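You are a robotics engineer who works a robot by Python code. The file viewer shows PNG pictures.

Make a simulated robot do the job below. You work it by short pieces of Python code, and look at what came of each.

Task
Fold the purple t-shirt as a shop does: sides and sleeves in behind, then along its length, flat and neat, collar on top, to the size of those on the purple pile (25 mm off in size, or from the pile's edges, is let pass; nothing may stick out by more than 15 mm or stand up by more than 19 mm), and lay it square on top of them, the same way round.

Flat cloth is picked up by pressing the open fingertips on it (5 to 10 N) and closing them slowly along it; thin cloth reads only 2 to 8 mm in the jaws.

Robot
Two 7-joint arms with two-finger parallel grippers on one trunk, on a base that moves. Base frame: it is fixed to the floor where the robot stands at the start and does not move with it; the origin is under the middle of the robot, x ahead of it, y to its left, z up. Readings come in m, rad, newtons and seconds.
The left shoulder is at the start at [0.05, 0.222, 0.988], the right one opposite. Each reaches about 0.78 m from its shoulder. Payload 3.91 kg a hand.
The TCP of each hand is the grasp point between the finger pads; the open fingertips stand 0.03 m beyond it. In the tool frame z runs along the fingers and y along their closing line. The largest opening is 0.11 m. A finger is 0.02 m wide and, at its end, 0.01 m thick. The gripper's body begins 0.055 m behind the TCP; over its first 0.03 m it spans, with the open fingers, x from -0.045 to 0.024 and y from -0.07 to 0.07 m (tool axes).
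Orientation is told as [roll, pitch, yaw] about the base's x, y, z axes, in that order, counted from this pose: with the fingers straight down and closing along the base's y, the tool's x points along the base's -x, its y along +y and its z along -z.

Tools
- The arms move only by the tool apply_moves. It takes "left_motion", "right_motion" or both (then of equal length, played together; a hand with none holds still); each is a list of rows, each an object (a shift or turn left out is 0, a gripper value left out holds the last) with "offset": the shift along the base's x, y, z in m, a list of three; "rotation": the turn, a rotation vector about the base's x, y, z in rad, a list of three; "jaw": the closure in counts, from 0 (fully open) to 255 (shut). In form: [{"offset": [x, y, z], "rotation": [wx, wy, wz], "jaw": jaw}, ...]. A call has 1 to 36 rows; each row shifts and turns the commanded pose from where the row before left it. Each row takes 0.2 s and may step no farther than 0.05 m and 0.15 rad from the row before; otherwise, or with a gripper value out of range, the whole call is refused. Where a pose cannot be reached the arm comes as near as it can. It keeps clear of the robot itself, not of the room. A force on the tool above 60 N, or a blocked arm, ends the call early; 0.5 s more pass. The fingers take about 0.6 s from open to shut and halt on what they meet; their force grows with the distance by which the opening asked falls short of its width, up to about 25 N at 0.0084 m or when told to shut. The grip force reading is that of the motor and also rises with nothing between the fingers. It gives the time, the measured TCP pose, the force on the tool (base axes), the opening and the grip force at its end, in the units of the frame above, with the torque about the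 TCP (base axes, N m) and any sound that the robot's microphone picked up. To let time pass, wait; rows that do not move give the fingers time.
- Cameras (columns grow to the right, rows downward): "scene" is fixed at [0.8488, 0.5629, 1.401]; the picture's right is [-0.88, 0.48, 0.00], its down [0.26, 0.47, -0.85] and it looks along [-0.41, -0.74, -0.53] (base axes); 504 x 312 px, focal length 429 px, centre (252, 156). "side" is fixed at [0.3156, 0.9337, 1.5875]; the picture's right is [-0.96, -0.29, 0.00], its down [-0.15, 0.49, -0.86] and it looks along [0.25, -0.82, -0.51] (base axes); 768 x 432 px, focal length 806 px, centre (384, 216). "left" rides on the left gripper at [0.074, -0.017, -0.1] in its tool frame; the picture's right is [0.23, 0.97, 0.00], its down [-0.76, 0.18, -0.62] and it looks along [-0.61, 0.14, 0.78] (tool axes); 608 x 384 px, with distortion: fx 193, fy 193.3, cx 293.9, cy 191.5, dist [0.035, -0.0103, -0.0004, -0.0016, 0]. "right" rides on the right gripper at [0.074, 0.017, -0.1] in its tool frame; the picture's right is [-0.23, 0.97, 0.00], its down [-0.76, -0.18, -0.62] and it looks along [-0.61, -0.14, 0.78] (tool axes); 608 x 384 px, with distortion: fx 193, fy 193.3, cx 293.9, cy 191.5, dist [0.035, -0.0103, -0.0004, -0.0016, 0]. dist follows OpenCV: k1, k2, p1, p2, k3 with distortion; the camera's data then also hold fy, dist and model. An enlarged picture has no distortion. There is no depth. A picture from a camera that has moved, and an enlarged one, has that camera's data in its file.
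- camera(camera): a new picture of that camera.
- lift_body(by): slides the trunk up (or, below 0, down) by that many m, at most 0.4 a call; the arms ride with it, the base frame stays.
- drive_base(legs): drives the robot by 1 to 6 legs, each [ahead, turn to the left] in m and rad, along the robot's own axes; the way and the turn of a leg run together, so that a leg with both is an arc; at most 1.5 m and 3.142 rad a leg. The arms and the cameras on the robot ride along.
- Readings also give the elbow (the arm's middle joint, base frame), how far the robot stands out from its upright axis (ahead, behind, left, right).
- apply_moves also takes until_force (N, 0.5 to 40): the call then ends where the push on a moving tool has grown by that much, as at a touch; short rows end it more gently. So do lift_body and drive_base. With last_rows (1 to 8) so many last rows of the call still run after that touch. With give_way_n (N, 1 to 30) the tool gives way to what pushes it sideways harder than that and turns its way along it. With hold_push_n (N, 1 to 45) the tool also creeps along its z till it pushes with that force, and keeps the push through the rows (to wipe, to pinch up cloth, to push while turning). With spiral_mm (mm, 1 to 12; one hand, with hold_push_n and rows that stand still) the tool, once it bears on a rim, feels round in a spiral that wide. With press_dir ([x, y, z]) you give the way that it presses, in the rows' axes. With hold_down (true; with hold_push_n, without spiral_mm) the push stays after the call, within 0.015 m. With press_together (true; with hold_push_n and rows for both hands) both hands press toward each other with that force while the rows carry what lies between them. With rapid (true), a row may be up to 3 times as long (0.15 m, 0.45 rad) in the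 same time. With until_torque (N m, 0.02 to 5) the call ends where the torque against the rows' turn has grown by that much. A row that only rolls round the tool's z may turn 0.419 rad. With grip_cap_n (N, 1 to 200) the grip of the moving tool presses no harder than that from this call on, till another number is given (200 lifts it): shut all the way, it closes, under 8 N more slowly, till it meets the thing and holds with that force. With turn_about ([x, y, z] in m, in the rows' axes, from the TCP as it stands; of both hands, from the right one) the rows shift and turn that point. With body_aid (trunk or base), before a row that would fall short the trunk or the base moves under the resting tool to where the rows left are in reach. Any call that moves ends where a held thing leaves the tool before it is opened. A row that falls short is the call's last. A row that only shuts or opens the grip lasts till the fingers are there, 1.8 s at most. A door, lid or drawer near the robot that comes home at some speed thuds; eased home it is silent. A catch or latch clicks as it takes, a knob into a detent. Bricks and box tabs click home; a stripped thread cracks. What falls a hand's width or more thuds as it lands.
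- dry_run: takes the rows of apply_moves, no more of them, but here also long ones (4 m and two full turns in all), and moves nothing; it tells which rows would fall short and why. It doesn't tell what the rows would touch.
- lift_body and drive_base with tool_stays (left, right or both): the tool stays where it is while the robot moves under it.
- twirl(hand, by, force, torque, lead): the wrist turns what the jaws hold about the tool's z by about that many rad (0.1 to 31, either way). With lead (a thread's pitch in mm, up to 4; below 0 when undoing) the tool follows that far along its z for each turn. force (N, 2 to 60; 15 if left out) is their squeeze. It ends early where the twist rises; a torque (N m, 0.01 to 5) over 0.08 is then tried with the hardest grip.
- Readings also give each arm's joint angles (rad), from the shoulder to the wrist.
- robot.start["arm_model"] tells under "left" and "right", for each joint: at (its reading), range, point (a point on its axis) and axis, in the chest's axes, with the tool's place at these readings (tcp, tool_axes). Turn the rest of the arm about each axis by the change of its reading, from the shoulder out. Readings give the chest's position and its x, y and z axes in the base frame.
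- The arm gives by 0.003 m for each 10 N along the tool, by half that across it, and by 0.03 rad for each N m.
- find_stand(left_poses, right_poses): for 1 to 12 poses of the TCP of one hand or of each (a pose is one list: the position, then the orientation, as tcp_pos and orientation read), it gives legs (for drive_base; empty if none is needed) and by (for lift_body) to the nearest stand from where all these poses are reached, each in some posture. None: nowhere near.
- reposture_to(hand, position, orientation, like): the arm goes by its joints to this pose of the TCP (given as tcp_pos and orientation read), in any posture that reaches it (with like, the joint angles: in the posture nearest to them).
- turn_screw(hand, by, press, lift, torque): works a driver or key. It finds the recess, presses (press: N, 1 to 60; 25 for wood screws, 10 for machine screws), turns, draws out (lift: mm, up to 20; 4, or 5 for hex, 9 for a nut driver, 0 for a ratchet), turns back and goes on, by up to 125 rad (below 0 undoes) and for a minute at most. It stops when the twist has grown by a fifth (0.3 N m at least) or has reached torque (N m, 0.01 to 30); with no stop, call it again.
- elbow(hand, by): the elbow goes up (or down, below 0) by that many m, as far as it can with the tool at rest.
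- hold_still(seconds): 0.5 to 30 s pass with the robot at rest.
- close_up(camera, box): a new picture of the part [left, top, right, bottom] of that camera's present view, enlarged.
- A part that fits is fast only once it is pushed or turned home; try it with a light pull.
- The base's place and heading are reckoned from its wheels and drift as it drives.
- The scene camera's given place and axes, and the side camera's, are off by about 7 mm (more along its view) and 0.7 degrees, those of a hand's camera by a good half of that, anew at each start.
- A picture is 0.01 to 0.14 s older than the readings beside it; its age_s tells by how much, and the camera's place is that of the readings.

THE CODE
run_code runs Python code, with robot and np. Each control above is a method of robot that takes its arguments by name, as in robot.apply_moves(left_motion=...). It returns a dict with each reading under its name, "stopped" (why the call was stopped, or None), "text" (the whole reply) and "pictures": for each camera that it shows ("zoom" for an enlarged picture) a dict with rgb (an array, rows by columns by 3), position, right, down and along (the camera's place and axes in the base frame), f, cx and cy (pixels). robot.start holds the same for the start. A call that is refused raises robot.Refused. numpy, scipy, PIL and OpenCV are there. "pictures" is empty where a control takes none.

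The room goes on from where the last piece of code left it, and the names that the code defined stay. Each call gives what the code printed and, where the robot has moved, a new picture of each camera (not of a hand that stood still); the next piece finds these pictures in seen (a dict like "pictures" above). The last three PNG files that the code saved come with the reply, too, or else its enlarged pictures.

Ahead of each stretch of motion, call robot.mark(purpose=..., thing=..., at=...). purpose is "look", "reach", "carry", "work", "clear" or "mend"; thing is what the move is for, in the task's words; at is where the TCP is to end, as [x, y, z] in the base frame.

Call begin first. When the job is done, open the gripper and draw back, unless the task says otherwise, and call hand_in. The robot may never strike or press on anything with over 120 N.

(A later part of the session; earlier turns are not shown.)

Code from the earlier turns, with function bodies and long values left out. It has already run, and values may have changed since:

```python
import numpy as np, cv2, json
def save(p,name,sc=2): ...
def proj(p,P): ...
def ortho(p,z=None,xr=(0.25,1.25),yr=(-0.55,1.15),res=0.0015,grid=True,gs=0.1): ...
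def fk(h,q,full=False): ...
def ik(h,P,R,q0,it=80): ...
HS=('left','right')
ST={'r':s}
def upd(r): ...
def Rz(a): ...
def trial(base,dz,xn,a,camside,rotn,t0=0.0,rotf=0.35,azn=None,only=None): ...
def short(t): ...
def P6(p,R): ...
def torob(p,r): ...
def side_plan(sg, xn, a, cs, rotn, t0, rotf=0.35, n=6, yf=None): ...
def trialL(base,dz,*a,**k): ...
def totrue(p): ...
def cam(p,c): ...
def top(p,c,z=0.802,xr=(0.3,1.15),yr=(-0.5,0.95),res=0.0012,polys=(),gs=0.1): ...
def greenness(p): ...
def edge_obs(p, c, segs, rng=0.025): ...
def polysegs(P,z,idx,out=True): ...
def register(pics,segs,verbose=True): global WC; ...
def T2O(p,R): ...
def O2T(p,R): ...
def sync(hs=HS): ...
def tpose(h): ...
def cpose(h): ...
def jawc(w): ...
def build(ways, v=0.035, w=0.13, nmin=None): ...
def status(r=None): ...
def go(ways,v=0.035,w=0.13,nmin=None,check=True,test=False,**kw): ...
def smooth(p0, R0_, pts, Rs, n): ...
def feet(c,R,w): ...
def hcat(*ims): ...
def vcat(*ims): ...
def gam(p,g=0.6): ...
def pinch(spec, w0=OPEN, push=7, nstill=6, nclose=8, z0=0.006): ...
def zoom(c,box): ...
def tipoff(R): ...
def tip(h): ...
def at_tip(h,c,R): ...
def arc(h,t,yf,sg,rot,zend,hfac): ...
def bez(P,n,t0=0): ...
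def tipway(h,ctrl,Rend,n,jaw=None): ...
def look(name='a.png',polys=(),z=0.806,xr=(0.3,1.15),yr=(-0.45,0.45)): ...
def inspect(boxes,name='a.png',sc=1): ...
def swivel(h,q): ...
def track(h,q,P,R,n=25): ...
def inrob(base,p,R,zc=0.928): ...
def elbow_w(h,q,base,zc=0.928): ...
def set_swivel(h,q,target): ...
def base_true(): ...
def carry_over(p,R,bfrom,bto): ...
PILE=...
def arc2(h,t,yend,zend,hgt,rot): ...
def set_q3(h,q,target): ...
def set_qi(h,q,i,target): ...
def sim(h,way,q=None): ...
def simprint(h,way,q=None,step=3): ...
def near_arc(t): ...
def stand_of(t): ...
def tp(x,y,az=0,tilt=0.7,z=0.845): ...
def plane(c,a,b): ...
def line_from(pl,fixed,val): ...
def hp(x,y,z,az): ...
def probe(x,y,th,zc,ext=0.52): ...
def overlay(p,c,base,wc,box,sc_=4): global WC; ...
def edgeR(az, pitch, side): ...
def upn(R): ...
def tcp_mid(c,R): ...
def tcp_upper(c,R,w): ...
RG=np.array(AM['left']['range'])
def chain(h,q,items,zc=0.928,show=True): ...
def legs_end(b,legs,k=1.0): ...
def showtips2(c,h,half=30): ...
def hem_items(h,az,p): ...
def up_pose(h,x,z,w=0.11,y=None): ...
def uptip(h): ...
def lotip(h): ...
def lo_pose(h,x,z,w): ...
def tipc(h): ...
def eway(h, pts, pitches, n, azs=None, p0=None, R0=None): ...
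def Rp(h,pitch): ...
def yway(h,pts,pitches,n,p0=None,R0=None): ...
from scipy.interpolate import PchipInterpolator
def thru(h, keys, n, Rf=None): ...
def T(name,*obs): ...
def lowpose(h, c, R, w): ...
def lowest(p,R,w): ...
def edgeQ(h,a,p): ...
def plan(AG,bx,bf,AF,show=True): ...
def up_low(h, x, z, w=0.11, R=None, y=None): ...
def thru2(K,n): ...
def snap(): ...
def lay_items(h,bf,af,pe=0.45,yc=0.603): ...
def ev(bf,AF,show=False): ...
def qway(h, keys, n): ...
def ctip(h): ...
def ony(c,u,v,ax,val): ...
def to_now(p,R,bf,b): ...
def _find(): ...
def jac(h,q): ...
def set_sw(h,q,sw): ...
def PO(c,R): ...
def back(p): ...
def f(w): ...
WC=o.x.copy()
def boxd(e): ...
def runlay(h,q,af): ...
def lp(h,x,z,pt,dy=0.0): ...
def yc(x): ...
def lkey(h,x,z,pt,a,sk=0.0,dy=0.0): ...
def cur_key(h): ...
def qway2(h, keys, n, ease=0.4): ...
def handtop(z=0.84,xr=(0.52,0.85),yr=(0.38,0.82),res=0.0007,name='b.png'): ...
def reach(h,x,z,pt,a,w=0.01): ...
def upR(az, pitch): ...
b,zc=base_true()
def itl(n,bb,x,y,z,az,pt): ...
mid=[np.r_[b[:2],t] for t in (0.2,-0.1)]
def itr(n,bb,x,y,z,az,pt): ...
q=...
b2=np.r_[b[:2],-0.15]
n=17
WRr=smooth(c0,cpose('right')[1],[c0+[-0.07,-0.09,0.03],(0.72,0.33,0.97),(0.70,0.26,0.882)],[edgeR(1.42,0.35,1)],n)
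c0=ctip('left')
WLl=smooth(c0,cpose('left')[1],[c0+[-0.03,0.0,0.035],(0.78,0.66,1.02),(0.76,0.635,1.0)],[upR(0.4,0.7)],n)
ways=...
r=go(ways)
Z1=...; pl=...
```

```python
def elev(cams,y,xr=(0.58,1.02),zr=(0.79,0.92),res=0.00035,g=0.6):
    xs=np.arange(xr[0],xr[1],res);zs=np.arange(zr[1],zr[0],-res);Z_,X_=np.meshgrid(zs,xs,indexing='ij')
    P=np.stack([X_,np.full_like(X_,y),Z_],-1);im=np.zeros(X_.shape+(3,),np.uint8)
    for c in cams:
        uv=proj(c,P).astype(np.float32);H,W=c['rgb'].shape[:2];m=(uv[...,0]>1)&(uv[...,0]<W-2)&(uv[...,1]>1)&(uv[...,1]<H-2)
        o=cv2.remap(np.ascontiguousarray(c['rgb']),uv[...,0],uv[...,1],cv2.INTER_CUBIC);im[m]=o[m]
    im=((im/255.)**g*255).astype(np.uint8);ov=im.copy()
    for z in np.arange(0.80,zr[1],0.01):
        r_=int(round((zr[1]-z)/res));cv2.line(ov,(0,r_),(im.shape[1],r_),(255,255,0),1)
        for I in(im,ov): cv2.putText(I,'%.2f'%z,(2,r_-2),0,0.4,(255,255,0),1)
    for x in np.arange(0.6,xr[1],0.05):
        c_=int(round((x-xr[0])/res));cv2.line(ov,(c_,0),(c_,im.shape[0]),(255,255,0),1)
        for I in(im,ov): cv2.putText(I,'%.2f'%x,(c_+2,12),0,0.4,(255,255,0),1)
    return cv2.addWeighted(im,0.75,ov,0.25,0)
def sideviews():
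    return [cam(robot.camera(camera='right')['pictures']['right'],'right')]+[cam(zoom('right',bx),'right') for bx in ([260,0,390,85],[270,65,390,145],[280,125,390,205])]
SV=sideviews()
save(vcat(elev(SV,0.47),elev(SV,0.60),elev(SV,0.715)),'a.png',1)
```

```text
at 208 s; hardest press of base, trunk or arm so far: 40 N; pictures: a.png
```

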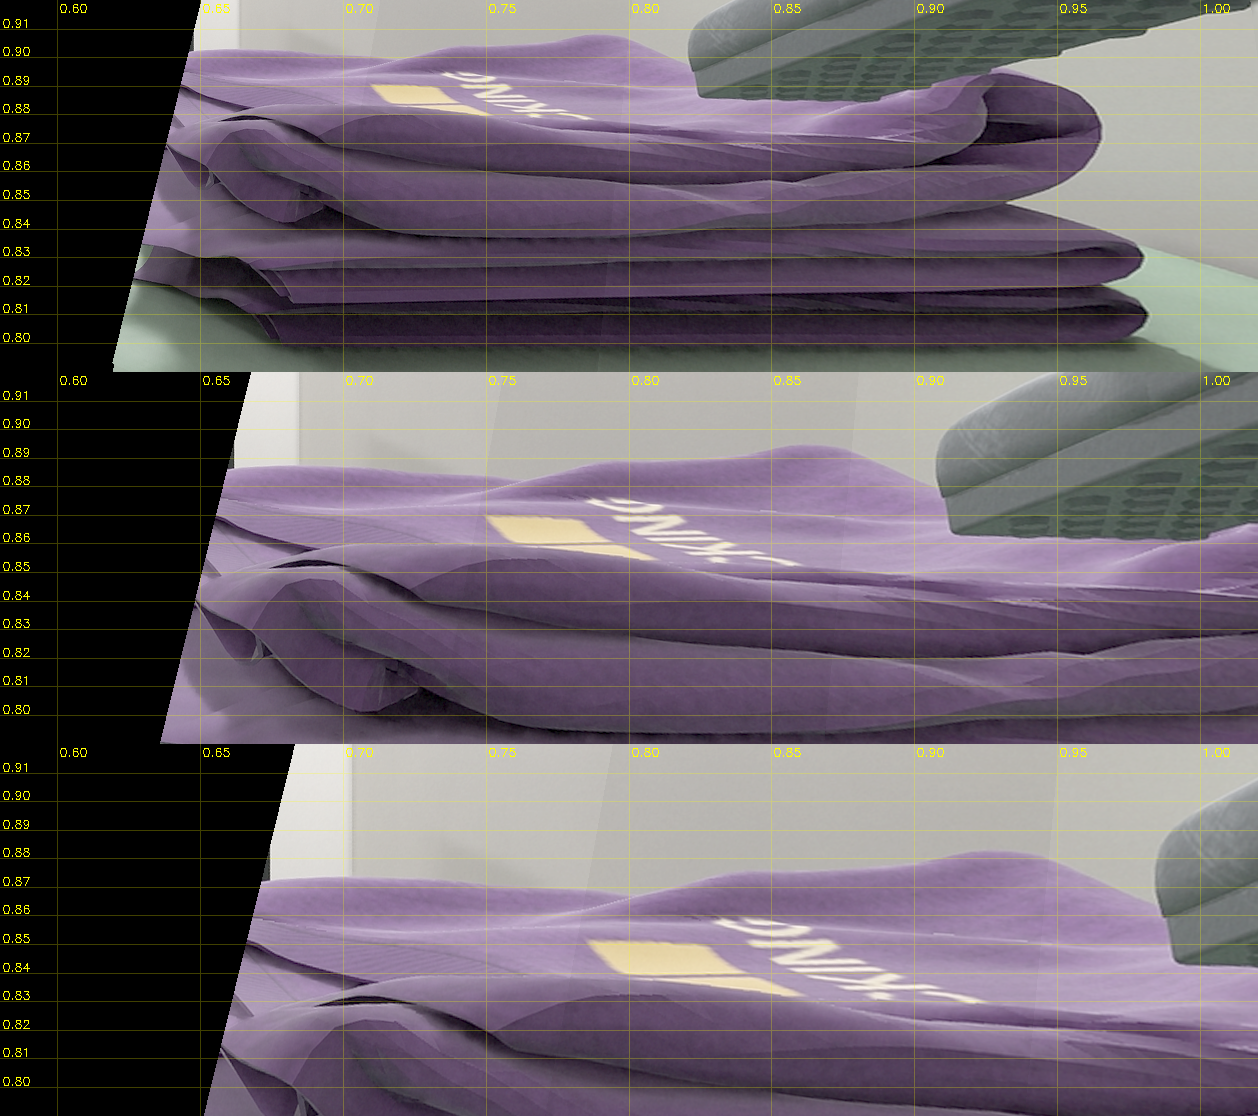

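```python
REF={'left':cam(pl,'left'),'right':SV[0]};REFZ=Z1
robot.mark(purpose='reach',thing='far edge of the folded purple t-shirt',at=[float(x) for x in tpose('left')[0]])
r=upd(robot.drive_base(legs=[[0.0,-0.61]],tool_stays='both'));sync();status();print(base_true())
pl,pr=handtop(0.86,xr=(0.55,1.12),yr=(0.38,0.92),res=0.0008)
```

```text
t 214.4 stopped None chest [0.239, 0.0972, 0.9271]
left tcp [0.7453 0.6201 1.0187] err [0. 0. 0.] 0.0 F [-1.9, -0.3, -3.3] w 0.0504 0.1 elbow [0.407, 0.595, 0.932] q [1.161, 1.489, -0.346, 1.571, -2.066, 1.607, 0.398]
right tcp [0.6973 0.2261 0.8921] err [0. 0. 0.] 0.0 F [0.7, 2.7, 3.8] w 0.0799 0.1 elbow [0.515, -0.156, 1.067] q [2.094, 0.003, -2.143, 1.475, -2.379, -0.389, -0.284]
['hardest press of base, trunk or arm so far: 40 N', 'stops so far: 3']
(array([ 0.23649852,  0.09398209, -0.1772598 ]), np.float64(0.9270999999999999))
at 214 s; hardest press of base, trunk or arm so far: 40 N; pictures: scene, right, left, side, b.png
```

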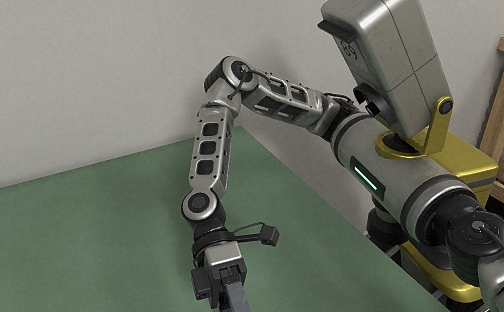

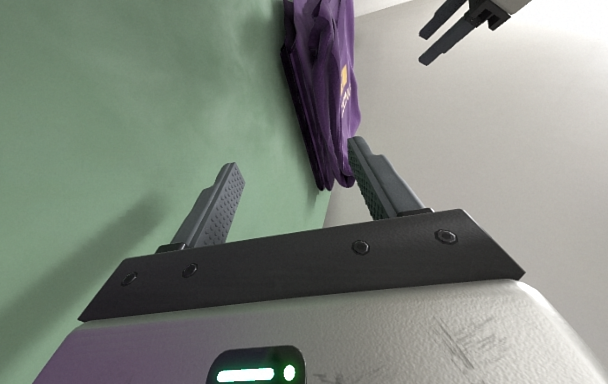

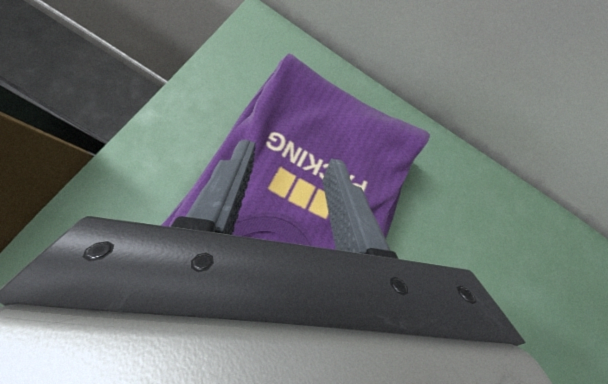

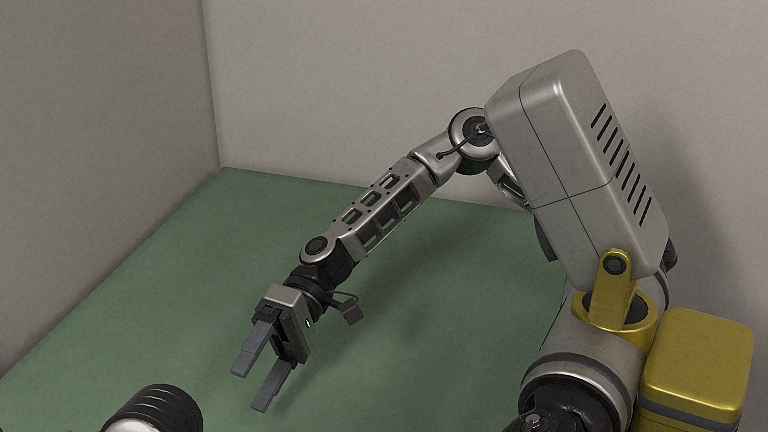

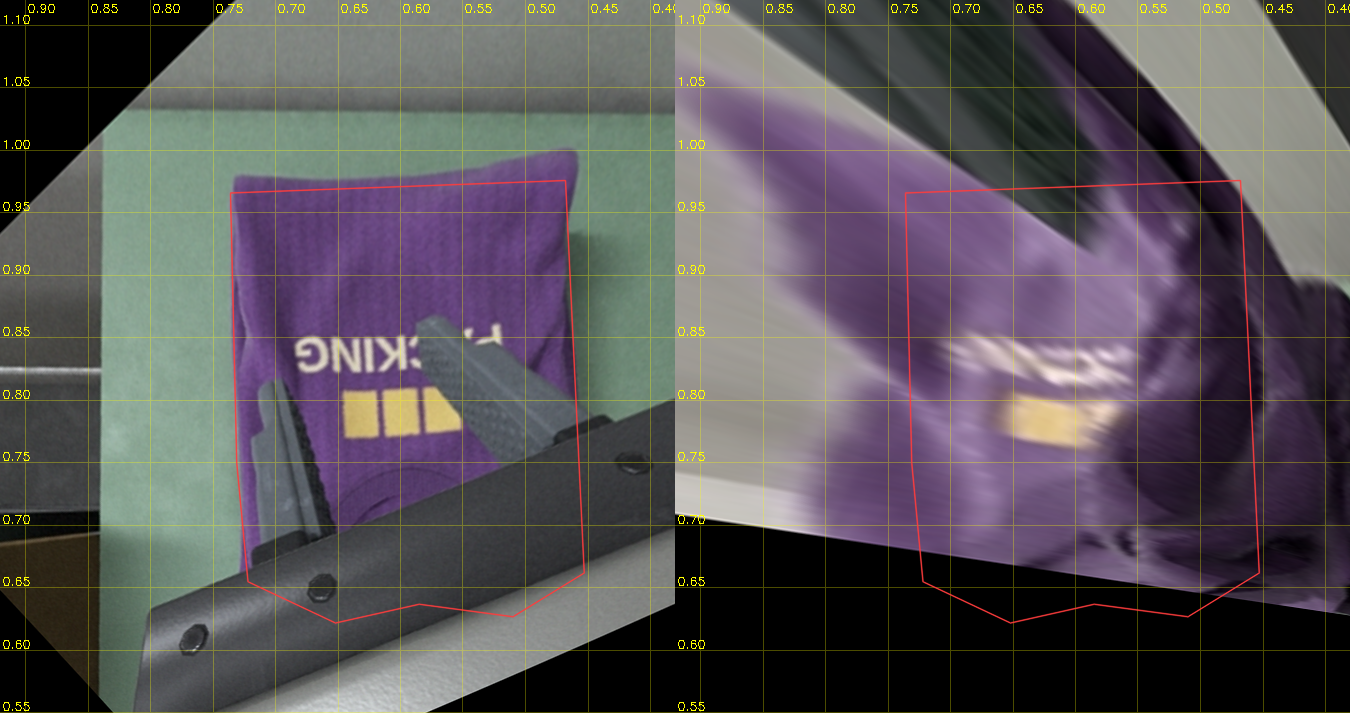

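```python
def shift_between(cA,cB,z=0.861,xr=(0.755,0.86),yr=(0.60,0.70)):
    a=cv2.cvtColor(ortho(cA,z,xr,yr,0.0005,False),cv2.COLOR_RGB2GRAY).astype(np.float32)
    b_=cv2.cvtColor(ortho(cB,z,(xr[0]-0.015,xr[1]+0.015),(yr[0]-0.015,yr[1]+0.015),0.0005,False),cv2.COLOR_RGB2GRAY).astype(np.float32)
    m=cv2.matchTemplate(b_,a,cv2.TM_CCOEFF_NORMED);i,j=np.unravel_index(m.argmax(),m.shape);return np.array([(30-i),(30-j)])*0.0005,m.max()
d,sc=shift_between(REF['left'],cam(pl,'left'),yr=(0.60,0.68));print(d,sc)
b,zc=base_true();rv=np.array([0.80,0.64])-b[:2];dth=-(rv[0]*d[1]-rv[1]*d[0])/(rv@rv);print(dth)
Q=Rz(dth)[:2,:2];WC=np.r_[Q@(WC[:2]-b[:2])+b[:2],WC[2]+dth]
d,sc=shift_between(REF['left'],cam(pl,'left'),yr=(0.60,0.68));print(d,sc);WC[:2]-=d
print(base_true(),tipc('left'),tipc('right'))
SV=sideviews()
def bpose(x,y,z,az,pt):
    # z is the height of the fingertips' lower edge
    R=upR(az,pt);return (tcp_mid(np.array([x,y,z])+0.01*R[:,0],R),R)
def bway(keys,n,ease=0.3):
    K=np.array(keys,float);s=np.r_[0,np.cumsum(np.linalg.norm(np.diff(K[:,:3],axis=0),axis=1)+0.05*np.abs(np.diff(K[:,3:5],axis=0)).sum(1))];f=PchipInterpolator(s/s[-1],K);out=[]
    for t in np.linspace(0,1,n+1)[1:]:
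        k=f((1-ease)*t+ease*(3*t*t-2*t**3));out.append((*bpose(*k[:5]),jawc(k[5])))
    return out
def bcur():
    p,R=cpose('left');c=p+0.03*R[:,2]-0.01*R[:,0];z=R[:,2]
    return (*c,np.arctan2(z[1],z[0]),-np.arcsin(z[2]),round(ST['r']['left_gripper_width'],3))
print(bcur())
```

```text
[ 0.0045 -0.005 ] 0.9944349
0.00856723979405328
[0. 0.] 0.994544
(array([ 0.23649852,  0.09398209, -0.16869256]), np.float64(0.9270999999999999)) [0.76193916 0.6331619  0.99937814] [0.70055164 0.25789287 0.88179065]
(np.float64(0.7559853171094296), np.float64(0.6307056187449812), np.float64(0.9917284093064779), np.float64(0.391281347552576), np.float64(0.6997963267948966), 0.05)
at 214 s; hardest press of base, trunk or arm so far: 40 N; pictures: 2144_zoom.png, 2145_zoom.png, 2146_zoom.png
```

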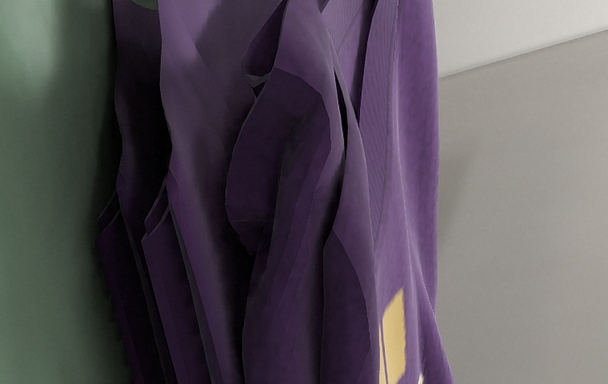

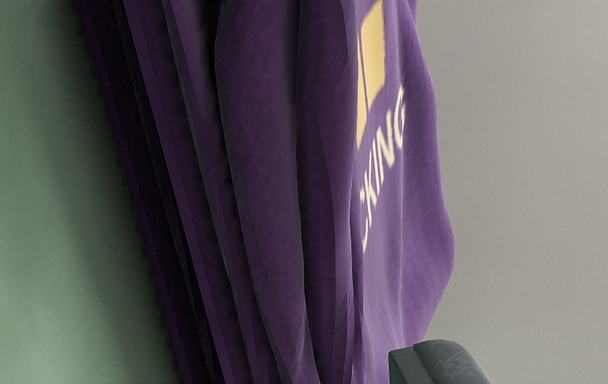

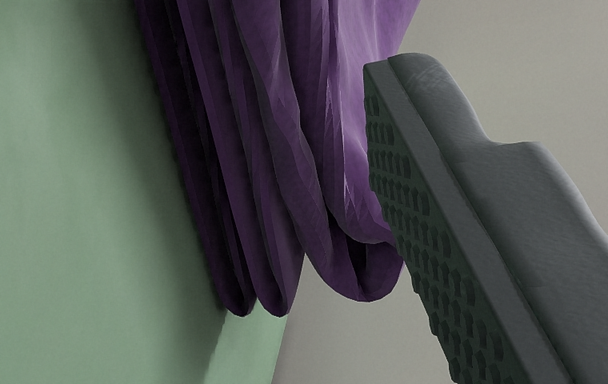

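```python
def armcheck(W,q=None):
    b,zc=base_true();S=sim('left',[x[:2] for x in W],q);o=[]
    for (q_,e,el,sw,_),x in zip(S,W):
        wr=x[0]-0.19*x[1][:,2];P=np.array([el+(wr-el)*t for t in np.linspace(0,1,12)])
        m=(P[:,0]>0.56)&(P[:,0]<1.03)&(P[:,1]>0.40)&(P[:,1]<0.79)
        o.append((P[m,2].min()-0.05-0.882 if m.any() else 1,el[2]-0.066-0.80,boxd(el),e,np.minimum(q_-RG[:,0],RG[:,1]-q_).min()))
    o=np.array(o);print('over shirt %.3f elbow over table %.3f box %.3f err %.4f margin %.2f'%(o[:,0].min(),o[:,1].min(),o[:,2].min(),o[:,3].max(),o[:,4].min()));return S[-1][0]
W=bway([bcur(),(0.775,0.54,0.93,0.22,0.78,0.03),(0.795,0.50,0.88,0.15,0.8,0.02)],8)
W+=bway([(0.795,0.50,0.88,0.15,0.8,0.02),(0.812,0.498,0.857,0.15,0.8,0.02),(0.84,0.498,0.8545,0.15,0.8,0.02),(0.95,0.501,0.854,0.15,0.8,0.02),(0.975,0.502,0.854,0.15,0.8,0.02)],18,0.1)
W+=bway([(0.975,0.502,0.854,0.15,0.8,0.02),(0.975,0.51,0.885,0.16,0.78,0.02),(0.94,0.55,0.925,0.22,0.72,0.02)],6)
armcheck(W);armcheck(W,set_sw('left',np.array(ST['r']['left_joint angles']),-15))
print(swivel('left',np.array(ST['r']['left_joint angles'])))
go({'left':W},test=True)
```

```text
over shirt -0.033 elbow over table 0.013 box 0.245 err 0.0001 margin 0.40
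over shirt 0.069 elbow over table 0.083 box 0.229 err 0.0001 margin 0.04
-38.54697447551609
32 rows: every row is in reach
at 214 s; hardest press of base, trunk or arm so far: 40 N; pictures: scene, side
```

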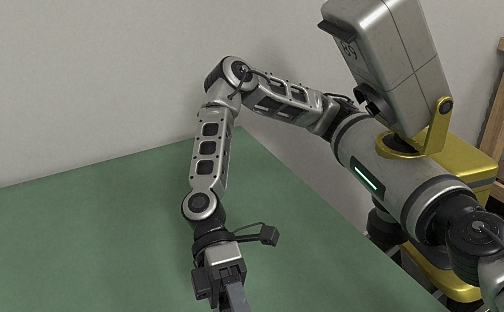

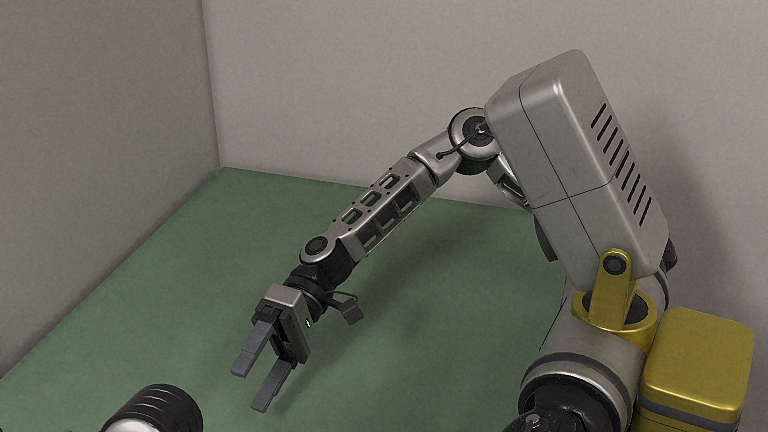

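```python
b,zc=base_true();q0=np.array(ST['r']['left_joint angles'])
for sw in (-28,-20,-10,0,15,30):
    q=set_sw('left',q0,sw);print(sw,q.round(2),elbow_w('left',q,b,zc).round(3));armcheck(W,q)
simprint('left',[x[:2] for x in W],set_sw('left',q0,0),step=5)
```

```text
-28 [ 3.29  1.51 -2.6   1.57 -1.95  1.49  0.45] [0.386 0.595 0.956]
over shirt 0.069 elbow over table 0.083 box 0.229 err 0.0001 margin 0.04
-20 [ 3.05  1.53 -2.33  1.57 -1.96  1.51  0.44] [0.389 0.594 0.952]
over shirt 0.069 elbow over table 0.083 box 0.229 err 0.0001 margin 0.04
-10 [ 3.05  1.53 -2.33  1.57 -1.96  1.51  0.44] [0.389 0.594 0.952]
over shirt 0.069 elbow over table 0.083 box 0.229 err 0.0001 margin 0.04
0 [ 3.05  1.53 -2.33  1.57 -1.96  1.51  0.44] [0.389 0.594 0.952]
over shirt 0.069 elbow over table 0.083 box 0.229 err 0.0001 margin 0.04
15 [ 3.05  1.53 -2.33  1.57 -1.96  1.51  0.44] [0.389 0.594 0.952]
over shirt 0.069 elbow over table 0.083 box 0.229 err 0.0001 margin 0.04
30 [ 3.05  1.53 -2.33  1.57 -1.96  1.51  0.44] [0.389 0.594 0.952]
over shirt 0.069 elbow over table 0.083 box 0.229 err 0.0001 margin 0.04
   [ 2.91  1.54 -2.24  1.65 -1.92  1.51  0.48] e0.0000 elbow [0.391 0.594 0.949] sw -27 rob [0.07 0.52 0.02]
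   [ 2.76  1.51 -2.36  1.82 -1.86  1.31  0.62] e0.0001 elbow [0.398 0.592 0.952] sw -12 rob [0.08 0.52 0.03]
   [ 2.63  1.4  -2.44  1.75 -1.86  1.1   0.69] e0.0000 elbow [0.415 0.585 0.974] sw 0 rob [0.09 0.51 0.05]
   [ 2.45  1.19 -2.43  1.5  -1.71  0.91  0.65] e0.0000 elbow [0.457 0.557 1.012] sw 12 rob [0.14 0.49 0.09]
   [ 2.25  1.   -2.37  1.2  -1.52  0.82  0.5 ] e0.0001 elbow [0.504 0.521 1.024] sw 20 rob [0.19 0.47 0.1 ]
   [ 2.11  0.86 -2.27  0.88 -1.35  0.83  0.31] e0.0000 elbow [0.541 0.485 1.021] sw 22 rob [0.23 0.44 0.09]
   [ 2.32  0.99 -2.33  1.03 -1.48  0.88  0.39] e0.0001 elbow [0.499 0.519 1.037] sw 15 rob [0.19 0.46 0.11]
at 214 s; hardest press of base, trunk or arm so far: 40 N; pictures: none, as the robot has not moved
```

```python
def set_j(h,q,j,val):
    p0,R0=fk(h,q);q=q.copy()
    for it in range(400):
        d=val-q[j]
        if abs(d)<0.01: break
        n=np.linalg.svd(jac(h,q))[2][-1];q,e=ik(h,p0,R0,q+np.sign(n[j]*d)*n*0.02,10)
    return q
pre=(0.785,0.525,0.945,0.2,0.78,0.02)
p,R=bpose(*pre[:5]);qp,e=track('left',q0,*inrob(b,p,R,zc),n=15)
WS=bway([pre,(0.797,0.50,0.88,0.15,0.8,0.02),(0.812,0.498,0.857,0.15,0.8,0.02)],6)
WS+=bway([(0.812,0.498,0.857,0.15,0.8,0.02),(0.84,0.498,0.8545,0.15,0.8,0.02),(0.95,0.501,0.854,0.15,0.8,0.02),(0.975,0.502,0.854,0.15,0.8,0.02)],17,0.1)
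WS+=bway([(0.975,0.502,0.854,0.15,0.8,0.02),(0.975,0.51,0.885,0.16,0.78,0.02),(0.94,0.55,0.925,0.22,0.72,0.02)],6)
WL_=bway([(0.94,0.55,0.925,0.22,0.72,0.02),(0.82,0.69,0.92,0.4,0.68,0.02),(0.81,0.695,0.857,0.4,0.65,0.02),(0.96,0.70,0.854,0.45,0.6,0.02)],25)
for j1 in (1.7,1.9,2.1,2.3):
    q=set_j('left',qp,0,j1);print(j1,q.round(2),elbow_w('left',q,b,zc).round(3));q2=armcheck(WS,q);armcheck(WL_,q2)
```

```text
1.7 [ 1.69  1.46 -1.08  1.73 -1.91  1.51  0.55] [0.419 0.586 0.942]
over shirt 0.011 elbow over table 0.064 box 0.249 err 0.0001 margin 0.53
over shirt 0.014 elbow over table 0.065 box 0.213 err 0.0002 margin 0.45
1.9 [ 1.89  1.47 -1.3   1.73 -1.89  1.49  0.55] [0.416 0.587 0.947]
over shirt 0.027 elbow over table 0.071 box 0.248 err 0.0001 margin 0.55
over shirt 0.021 elbow over table 0.063 box 0.214 err 0.0002 margin 0.45
2.1 [ 2.1   1.48 -1.52  1.73 -1.87  1.47  0.56] [0.413 0.588 0.952]
over shirt 0.042 elbow over table 0.075 box 0.246 err 0.0001 margin 0.57
over shirt 0.029 elbow over table 0.060 box 0.215 err 0.0002 margin 0.45
2.3 [ 2.3   1.47 -1.74  1.73 -1.86  1.45  0.57] [0.41  0.588 0.957]
over shirt 0.055 elbow over table 0.079 box 0.245 err 0.0001 margin 0.58
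over shirt 0.036 elbow over table 0.056 box 0.216 err 0.0002 margin 0.45
at 214 s; hardest press of base, trunk or arm so far: 40 N; pictures: none, as the robot has not moved
```

```python
qt=set_j('left',qp,0,2.2)
Tm=[]
for t in np.linspace(0,1,9):
    P_,R_=fk('left',q0+(qt-q0)*t)[:2];Tm.append((Rz(b[2])@(P_+0.03*R_[:,2])+[b[0],b[1],zc]).round(3))
print(np.array(Tm))
po,Ro=T2O(p,R);o6=P6(po,Ro)
robot.mark(purpose='reach',thing='right edge of the folded purple t-shirt',at=[float(x) for x in p])
r=upd(robot.reposture_to(hand='left',position=o6[:3],orientation=o6[3:],like=[float(x) for x in qt]));sync(['left']);status()
armcheck(WS)
```

```text
[[0.762 0.633 0.999]
 [0.769 0.618 0.996]
 [0.776 0.602 0.991]
 [0.781 0.588 0.986]
 [0.785 0.574 0.981]
 [0.788 0.561 0.975]
 [0.791 0.548 0.968]
 [0.792 0.537 0.96 ]
 [0.792 0.526 0.952]]
t 216.9 stopped None chest [0.239, 0.0973, 0.9276]
left tcp [0.7712 0.5222 0.9733] err [0. 0. 0.] 0.0 F [-2.8, -0.9, -3.0] w 0.0504 0.1 elbow [0.41, 0.593, 0.953] q [2.121, 1.478, -1.548, 1.737, -1.876, 1.461, 0.565]
right tcp [0.6962 0.23   0.892 ] err [ 0.1 -0.1 -0.1] 0.0 F [-0.9, 3.5, 4.3] w 0.0799 0.0 elbow [0.515, -0.157, 1.067] q [2.094, 0.003, -2.143, 1.475, -2.377, -0.389, -0.286]
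['hardest press of base, trunk or arm so far: 40 N', 'stops so far: 3']
over shirt 0.044 elbow over table 0.076 box 0.246 err 0.0001 margin 0.57
at 217 s; hardest press of base, trunk or arm so far: 40 N; pictures: scene, left, side
```

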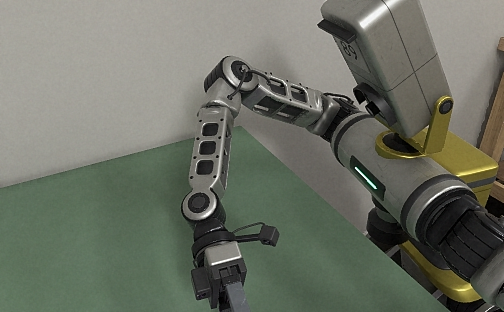

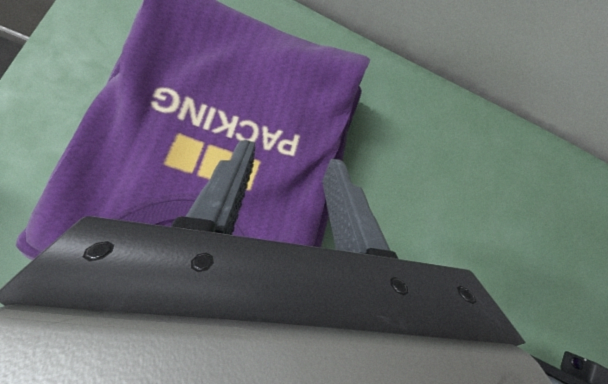

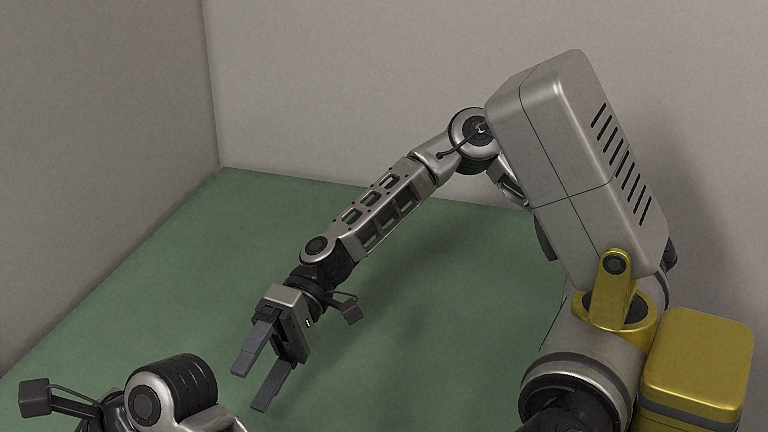

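```python
pr_,Rr_=cpose('right')
def withR(W): return {'left':W,'right':[(pr_,Rr_,0)]*len(W)}
robot.mark(purpose='work',thing='smooth the folded purple t-shirt',at=[float(x) for x in WS[22][0]])
r=go(withR(WS[:6]))
SV=sideviews();pl=robot.camera(camera='left')['pictures']['left']
save(vcat(elev(SV,0.48),top(pl,'left',0.86,(0.75,1.02),(0.40,0.75),0.0005,(PILE,),0.05)),'a.png',1)
```

```text
t 218.7 stopped None chest [0.239, 0.0973, 0.9276]
left tcp [0.7987 0.4954 0.8856] err [ 0.2 -0.5  0.1] 0.005 F [-3.0, -0.4, -1.2] w 0.0194 0.1 elbow [0.413, 0.593, 0.942] q [1.929, 1.485, -1.637, 1.792, -1.929, 1.225, 0.656]
right tcp [0.6961 0.23   0.8921] err [ 0.  -0.1  0. ] 0.0 F [-0.9, 3.6, 4.4] w 0.1098 0.1 elbow [0.515, -0.1561, 1.067] q [2.094, 0.003, -2.143, 1.475, -2.377, -0.389, -0.286]
["left joints allow a turn about the tool's z of: [3.665, -2.269]", "right joints allow a turn about the tool's z of: [3.491, -2.967]", 'hardest press of base, trunk or arm so far: 40 N', 'stops so far: 3']
at 219 s; hardest press of base, trunk or arm so far: 40 N; pictures: scene, right, left, side, a.png
```

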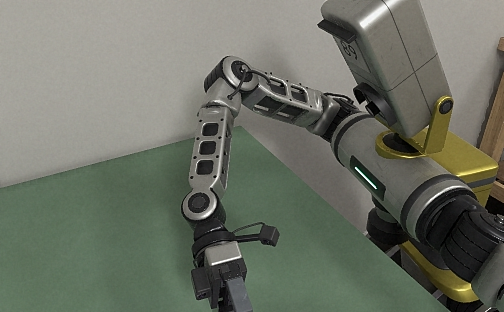

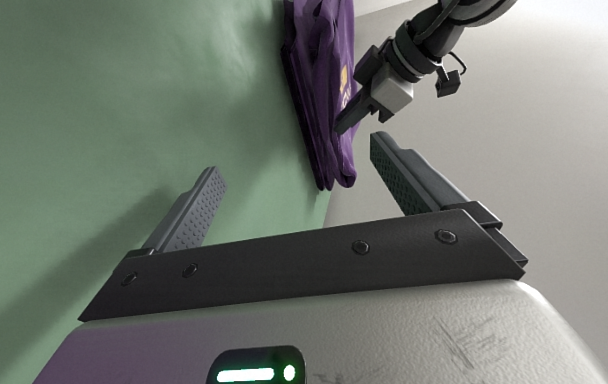

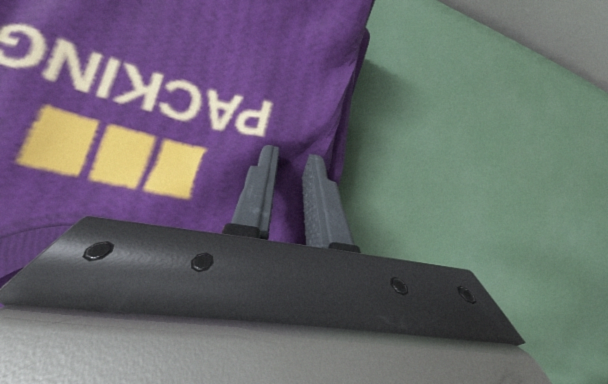

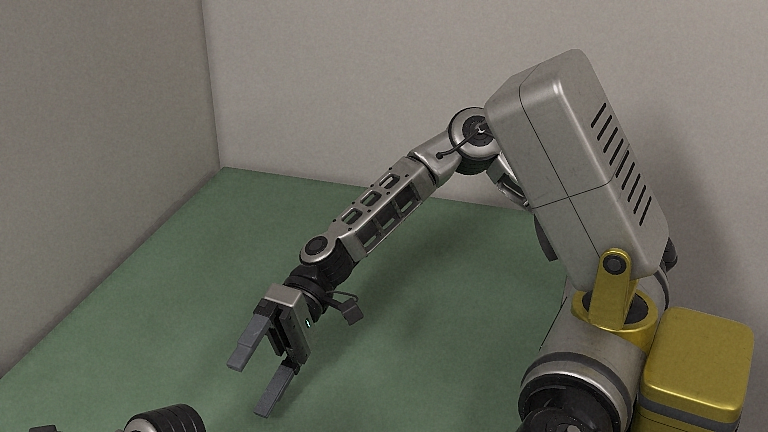

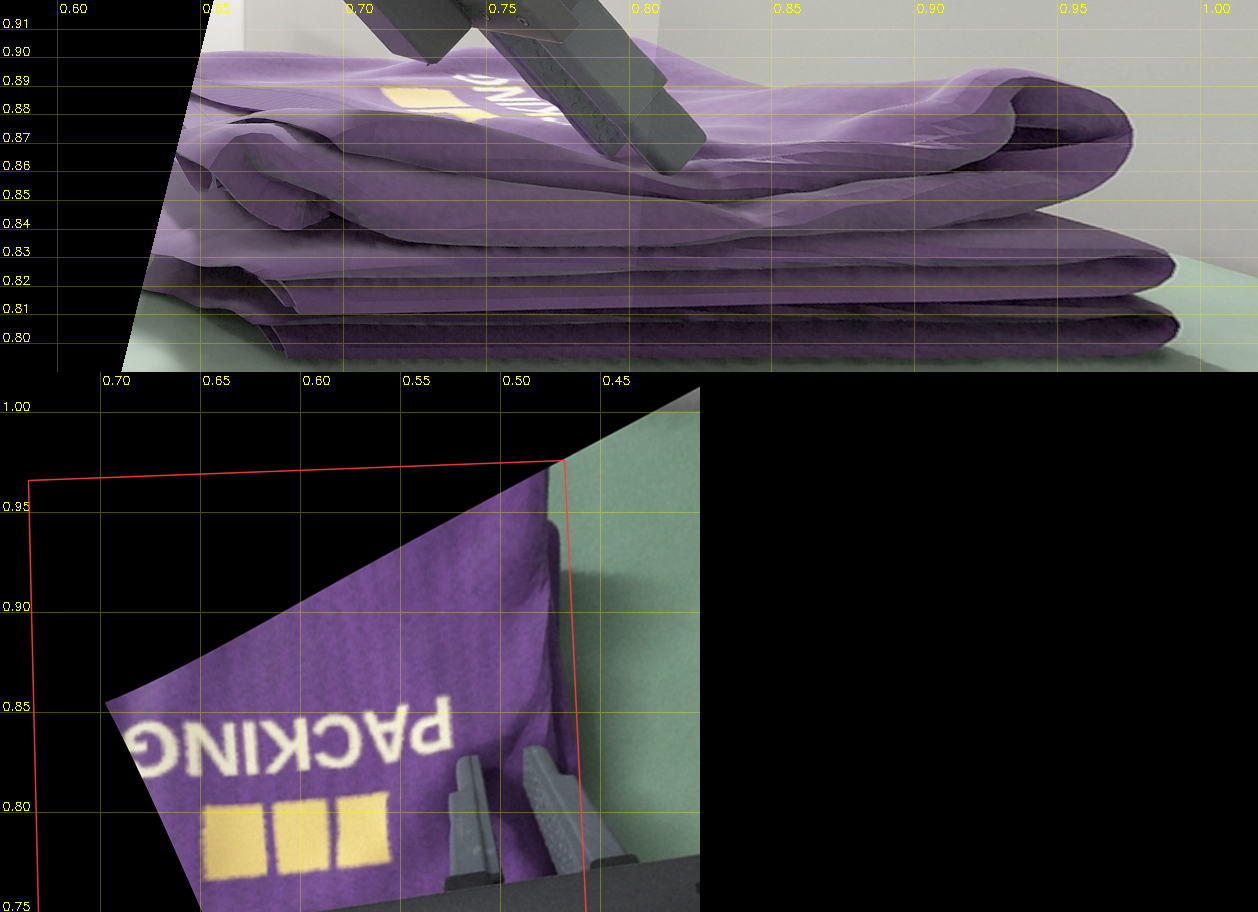

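```python
W=bway([bcur()[:5]+(0.02,),(0.84,0.501,0.8545,0.15,0.8,0.02),(0.95,0.505,0.854,0.15,0.8,0.02),(0.975,0.506,0.854,0.15,0.8,0.02)],17,0.1)
W+=bway([(0.975,0.506,0.854,0.15,0.8,0.02),(0.977,0.51,0.885,0.16,0.78,0.02),(0.93,0.56,0.935,0.22,0.72,0.02)],7)
armcheck(W)
r=go({'left':W})
def report(ys=(0.48,0.715),z=0.862,xr=(0.72,1.05),yr=(0.40,0.80)):
    global SV,pl
    SV=sideviews();pl=robot.camera(camera='left')['pictures']['left']
    save(vcat(*[elev(SV,y,zr=(0.81,0.91)) for y in ys],top(pl,'left',z,xr,yr,0.0007,(PILE,),0.05)),'a.png',1)
report()
```

```text
over shirt 0.041 elbow over table 0.078 box 0.260 err 0.0001 margin 0.75
t 224.6 stopped None chest [0.239, 0.0973, 0.9279]
left tcp [0.9139 0.5573 0.9619] err [-0.6  0.7 -0.4] 0.01 F [-1.8, -1.0, -2.1] w 0.0194 0.1 elbow [0.502, 0.539, 0.992] q [2.021, 1.098, -1.7, 1.033, -1.794, 1.105, 0.328]
right tcp [0.6961 0.2301 0.892 ] err [ 0.   0.  -0.1] 0.0 F [-0.2, 4.3, 3.7] w 0.1098 0.1 elbow [0.5149, -0.157, 1.067] q [2.093, 0.003, -2.143, 1.475, -2.377, -0.389, -0.286]
["left joints allow a turn about the tool's z of: [3.316, -2.618]", 'hardest press of base, trunk or arm so far: 40 N', 'stops so far: 3']
at 225 s; hardest press of base, trunk or arm so far: 40 N; pictures: scene, left, side, a.png
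```

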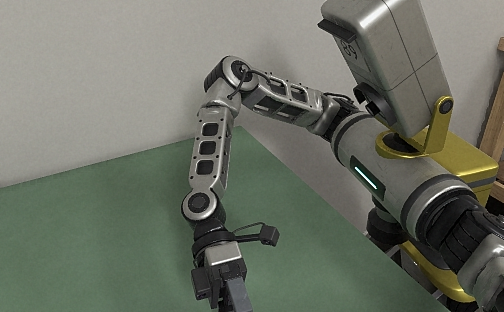

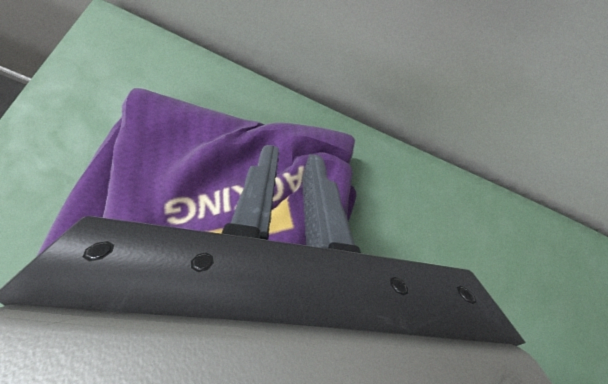

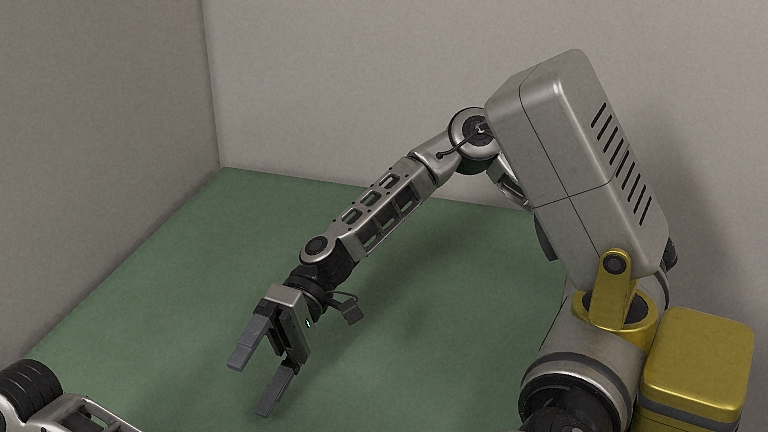

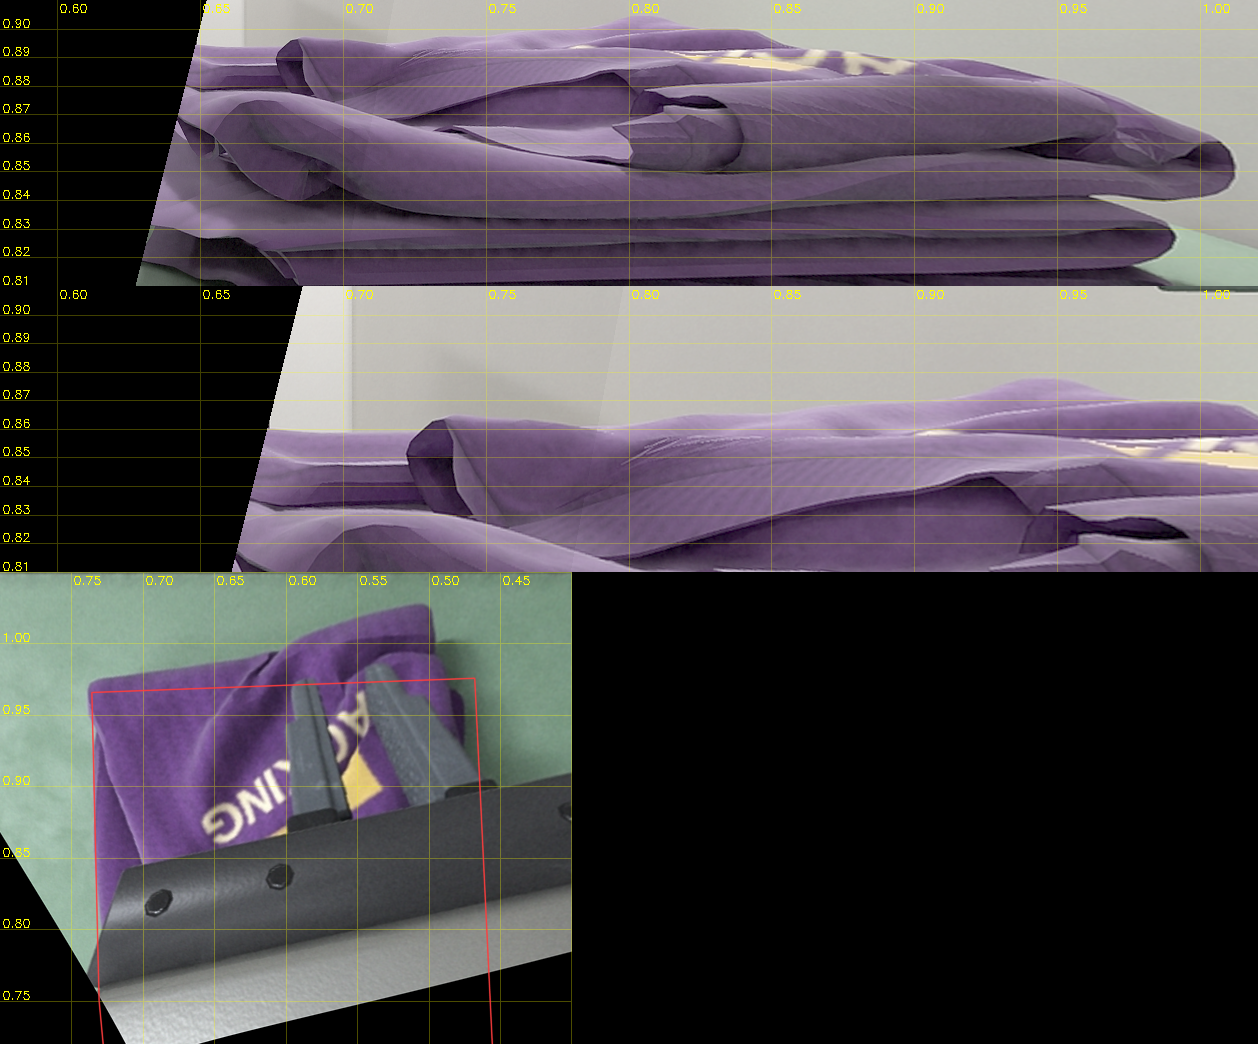

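```python
W=bway([bcur()[:5]+(0.02,),(0.82,0.56,0.99,0.22,0.85,0.02),(0.70,0.55,1.01,0.2,1.0,0.02)],11,0.5)
armcheck(W)
robot.mark(purpose='mend',thing='collar half of the folded purple t-shirt',at=[float(x) for x in W[-1][0]])
r=go({'left':W})
pl=robot.camera(camera='left')['pictures']['left'];ZA=zoom('left',[100,0,450,235])
save(vcat(cv2.resize(gam(ZA)['rgb'],None,fx=1.6,fy=1.6,interpolation=cv2.INTER_CUBIC),top(ZA,'left',0.862,(0.58,1.05),(0.40,0.80),0.0007,(PILE,),0.05)),'a.png',1)
```

```text
over shirt 0.090 elbow over table 0.114 box 0.255 err 0.0001 margin 0.08
t 227.2 stopped None chest [0.239, 0.0972, 0.9271]
left tcp [0.6918 0.5487 1.0409] err [-0.6  0.3  0.3] 0.011 F [-0.4, 0.1, -1.3] w 0.0194 0.0 elbow [0.413, 0.588, 0.98] q [2.459, 1.405, -1.581, 1.555, -1.714, 1.934, 0.401]
right tcp [0.6962 0.23   0.8919] err [ 0.1 -0.1 -0.2] 0.0 F [0.2, 3.6, 3.5] w 0.1098 0.1 elbow [0.515, -0.156, 1.067] q [2.094, 0.003, -2.143, 1.475, -2.377, -0.389, -0.284]
["left joints allow a turn about the tool's z of: [3.316, -2.443]", 'hardest press of base, trunk or arm so far: 40 N', 'stops so far: 3']
at 227 s; hardest press of base, trunk or arm so far: 40 N; pictures: scene, left, side, a.png
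```

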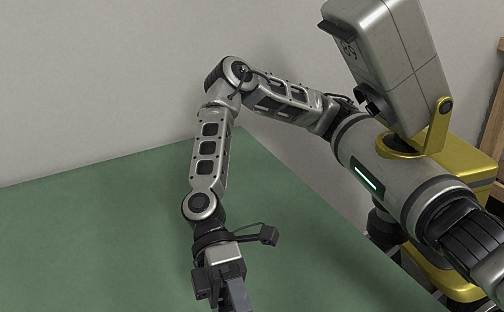

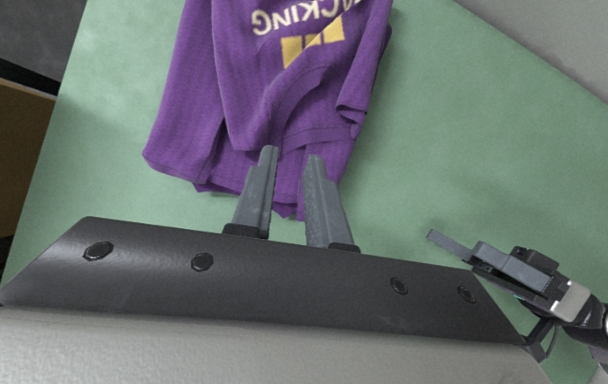

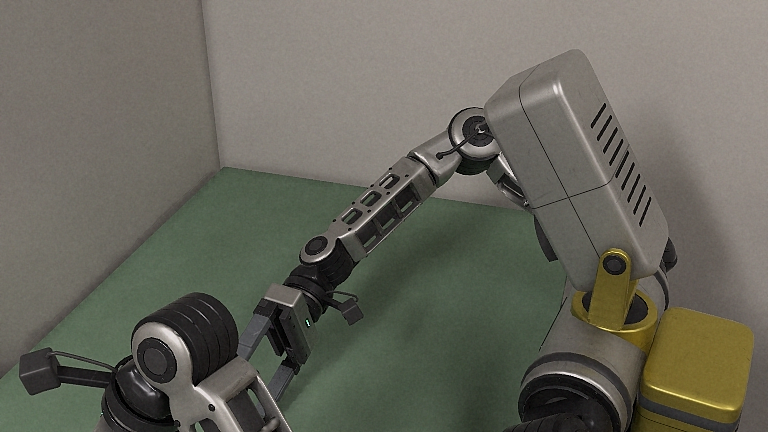

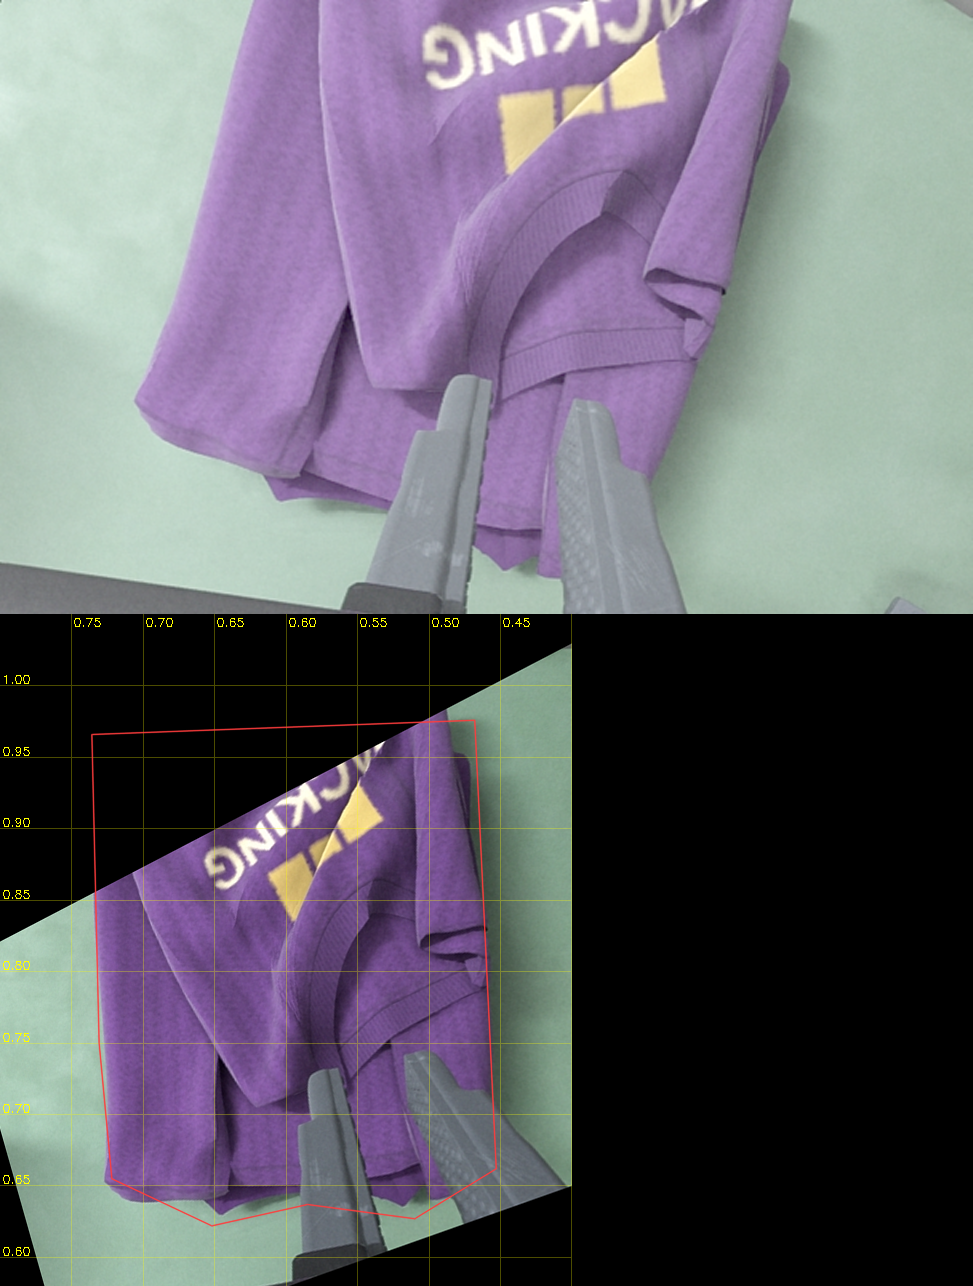

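```python
SV=sideviews()
ZB=cam(zoom('left',[190,90,380,225]),'left');ZC=cam(zoom('right',[290,0,375,70]),'right')
save(vcat(hcat(gam(ZB)['rgb'],gam(ZC)['rgb']),elev(SV,0.61,xr=(0.62,0.85),zr=(0.815,0.90),res=0.0002),elev(SV,0.48,xr=(0.66,1.02),zr=(0.82,0.90),res=0.0003)),'a.png',1)
```

```text
at 227 s; hardest press of base, trunk or arm so far: 40 N; pictures: a.png
```

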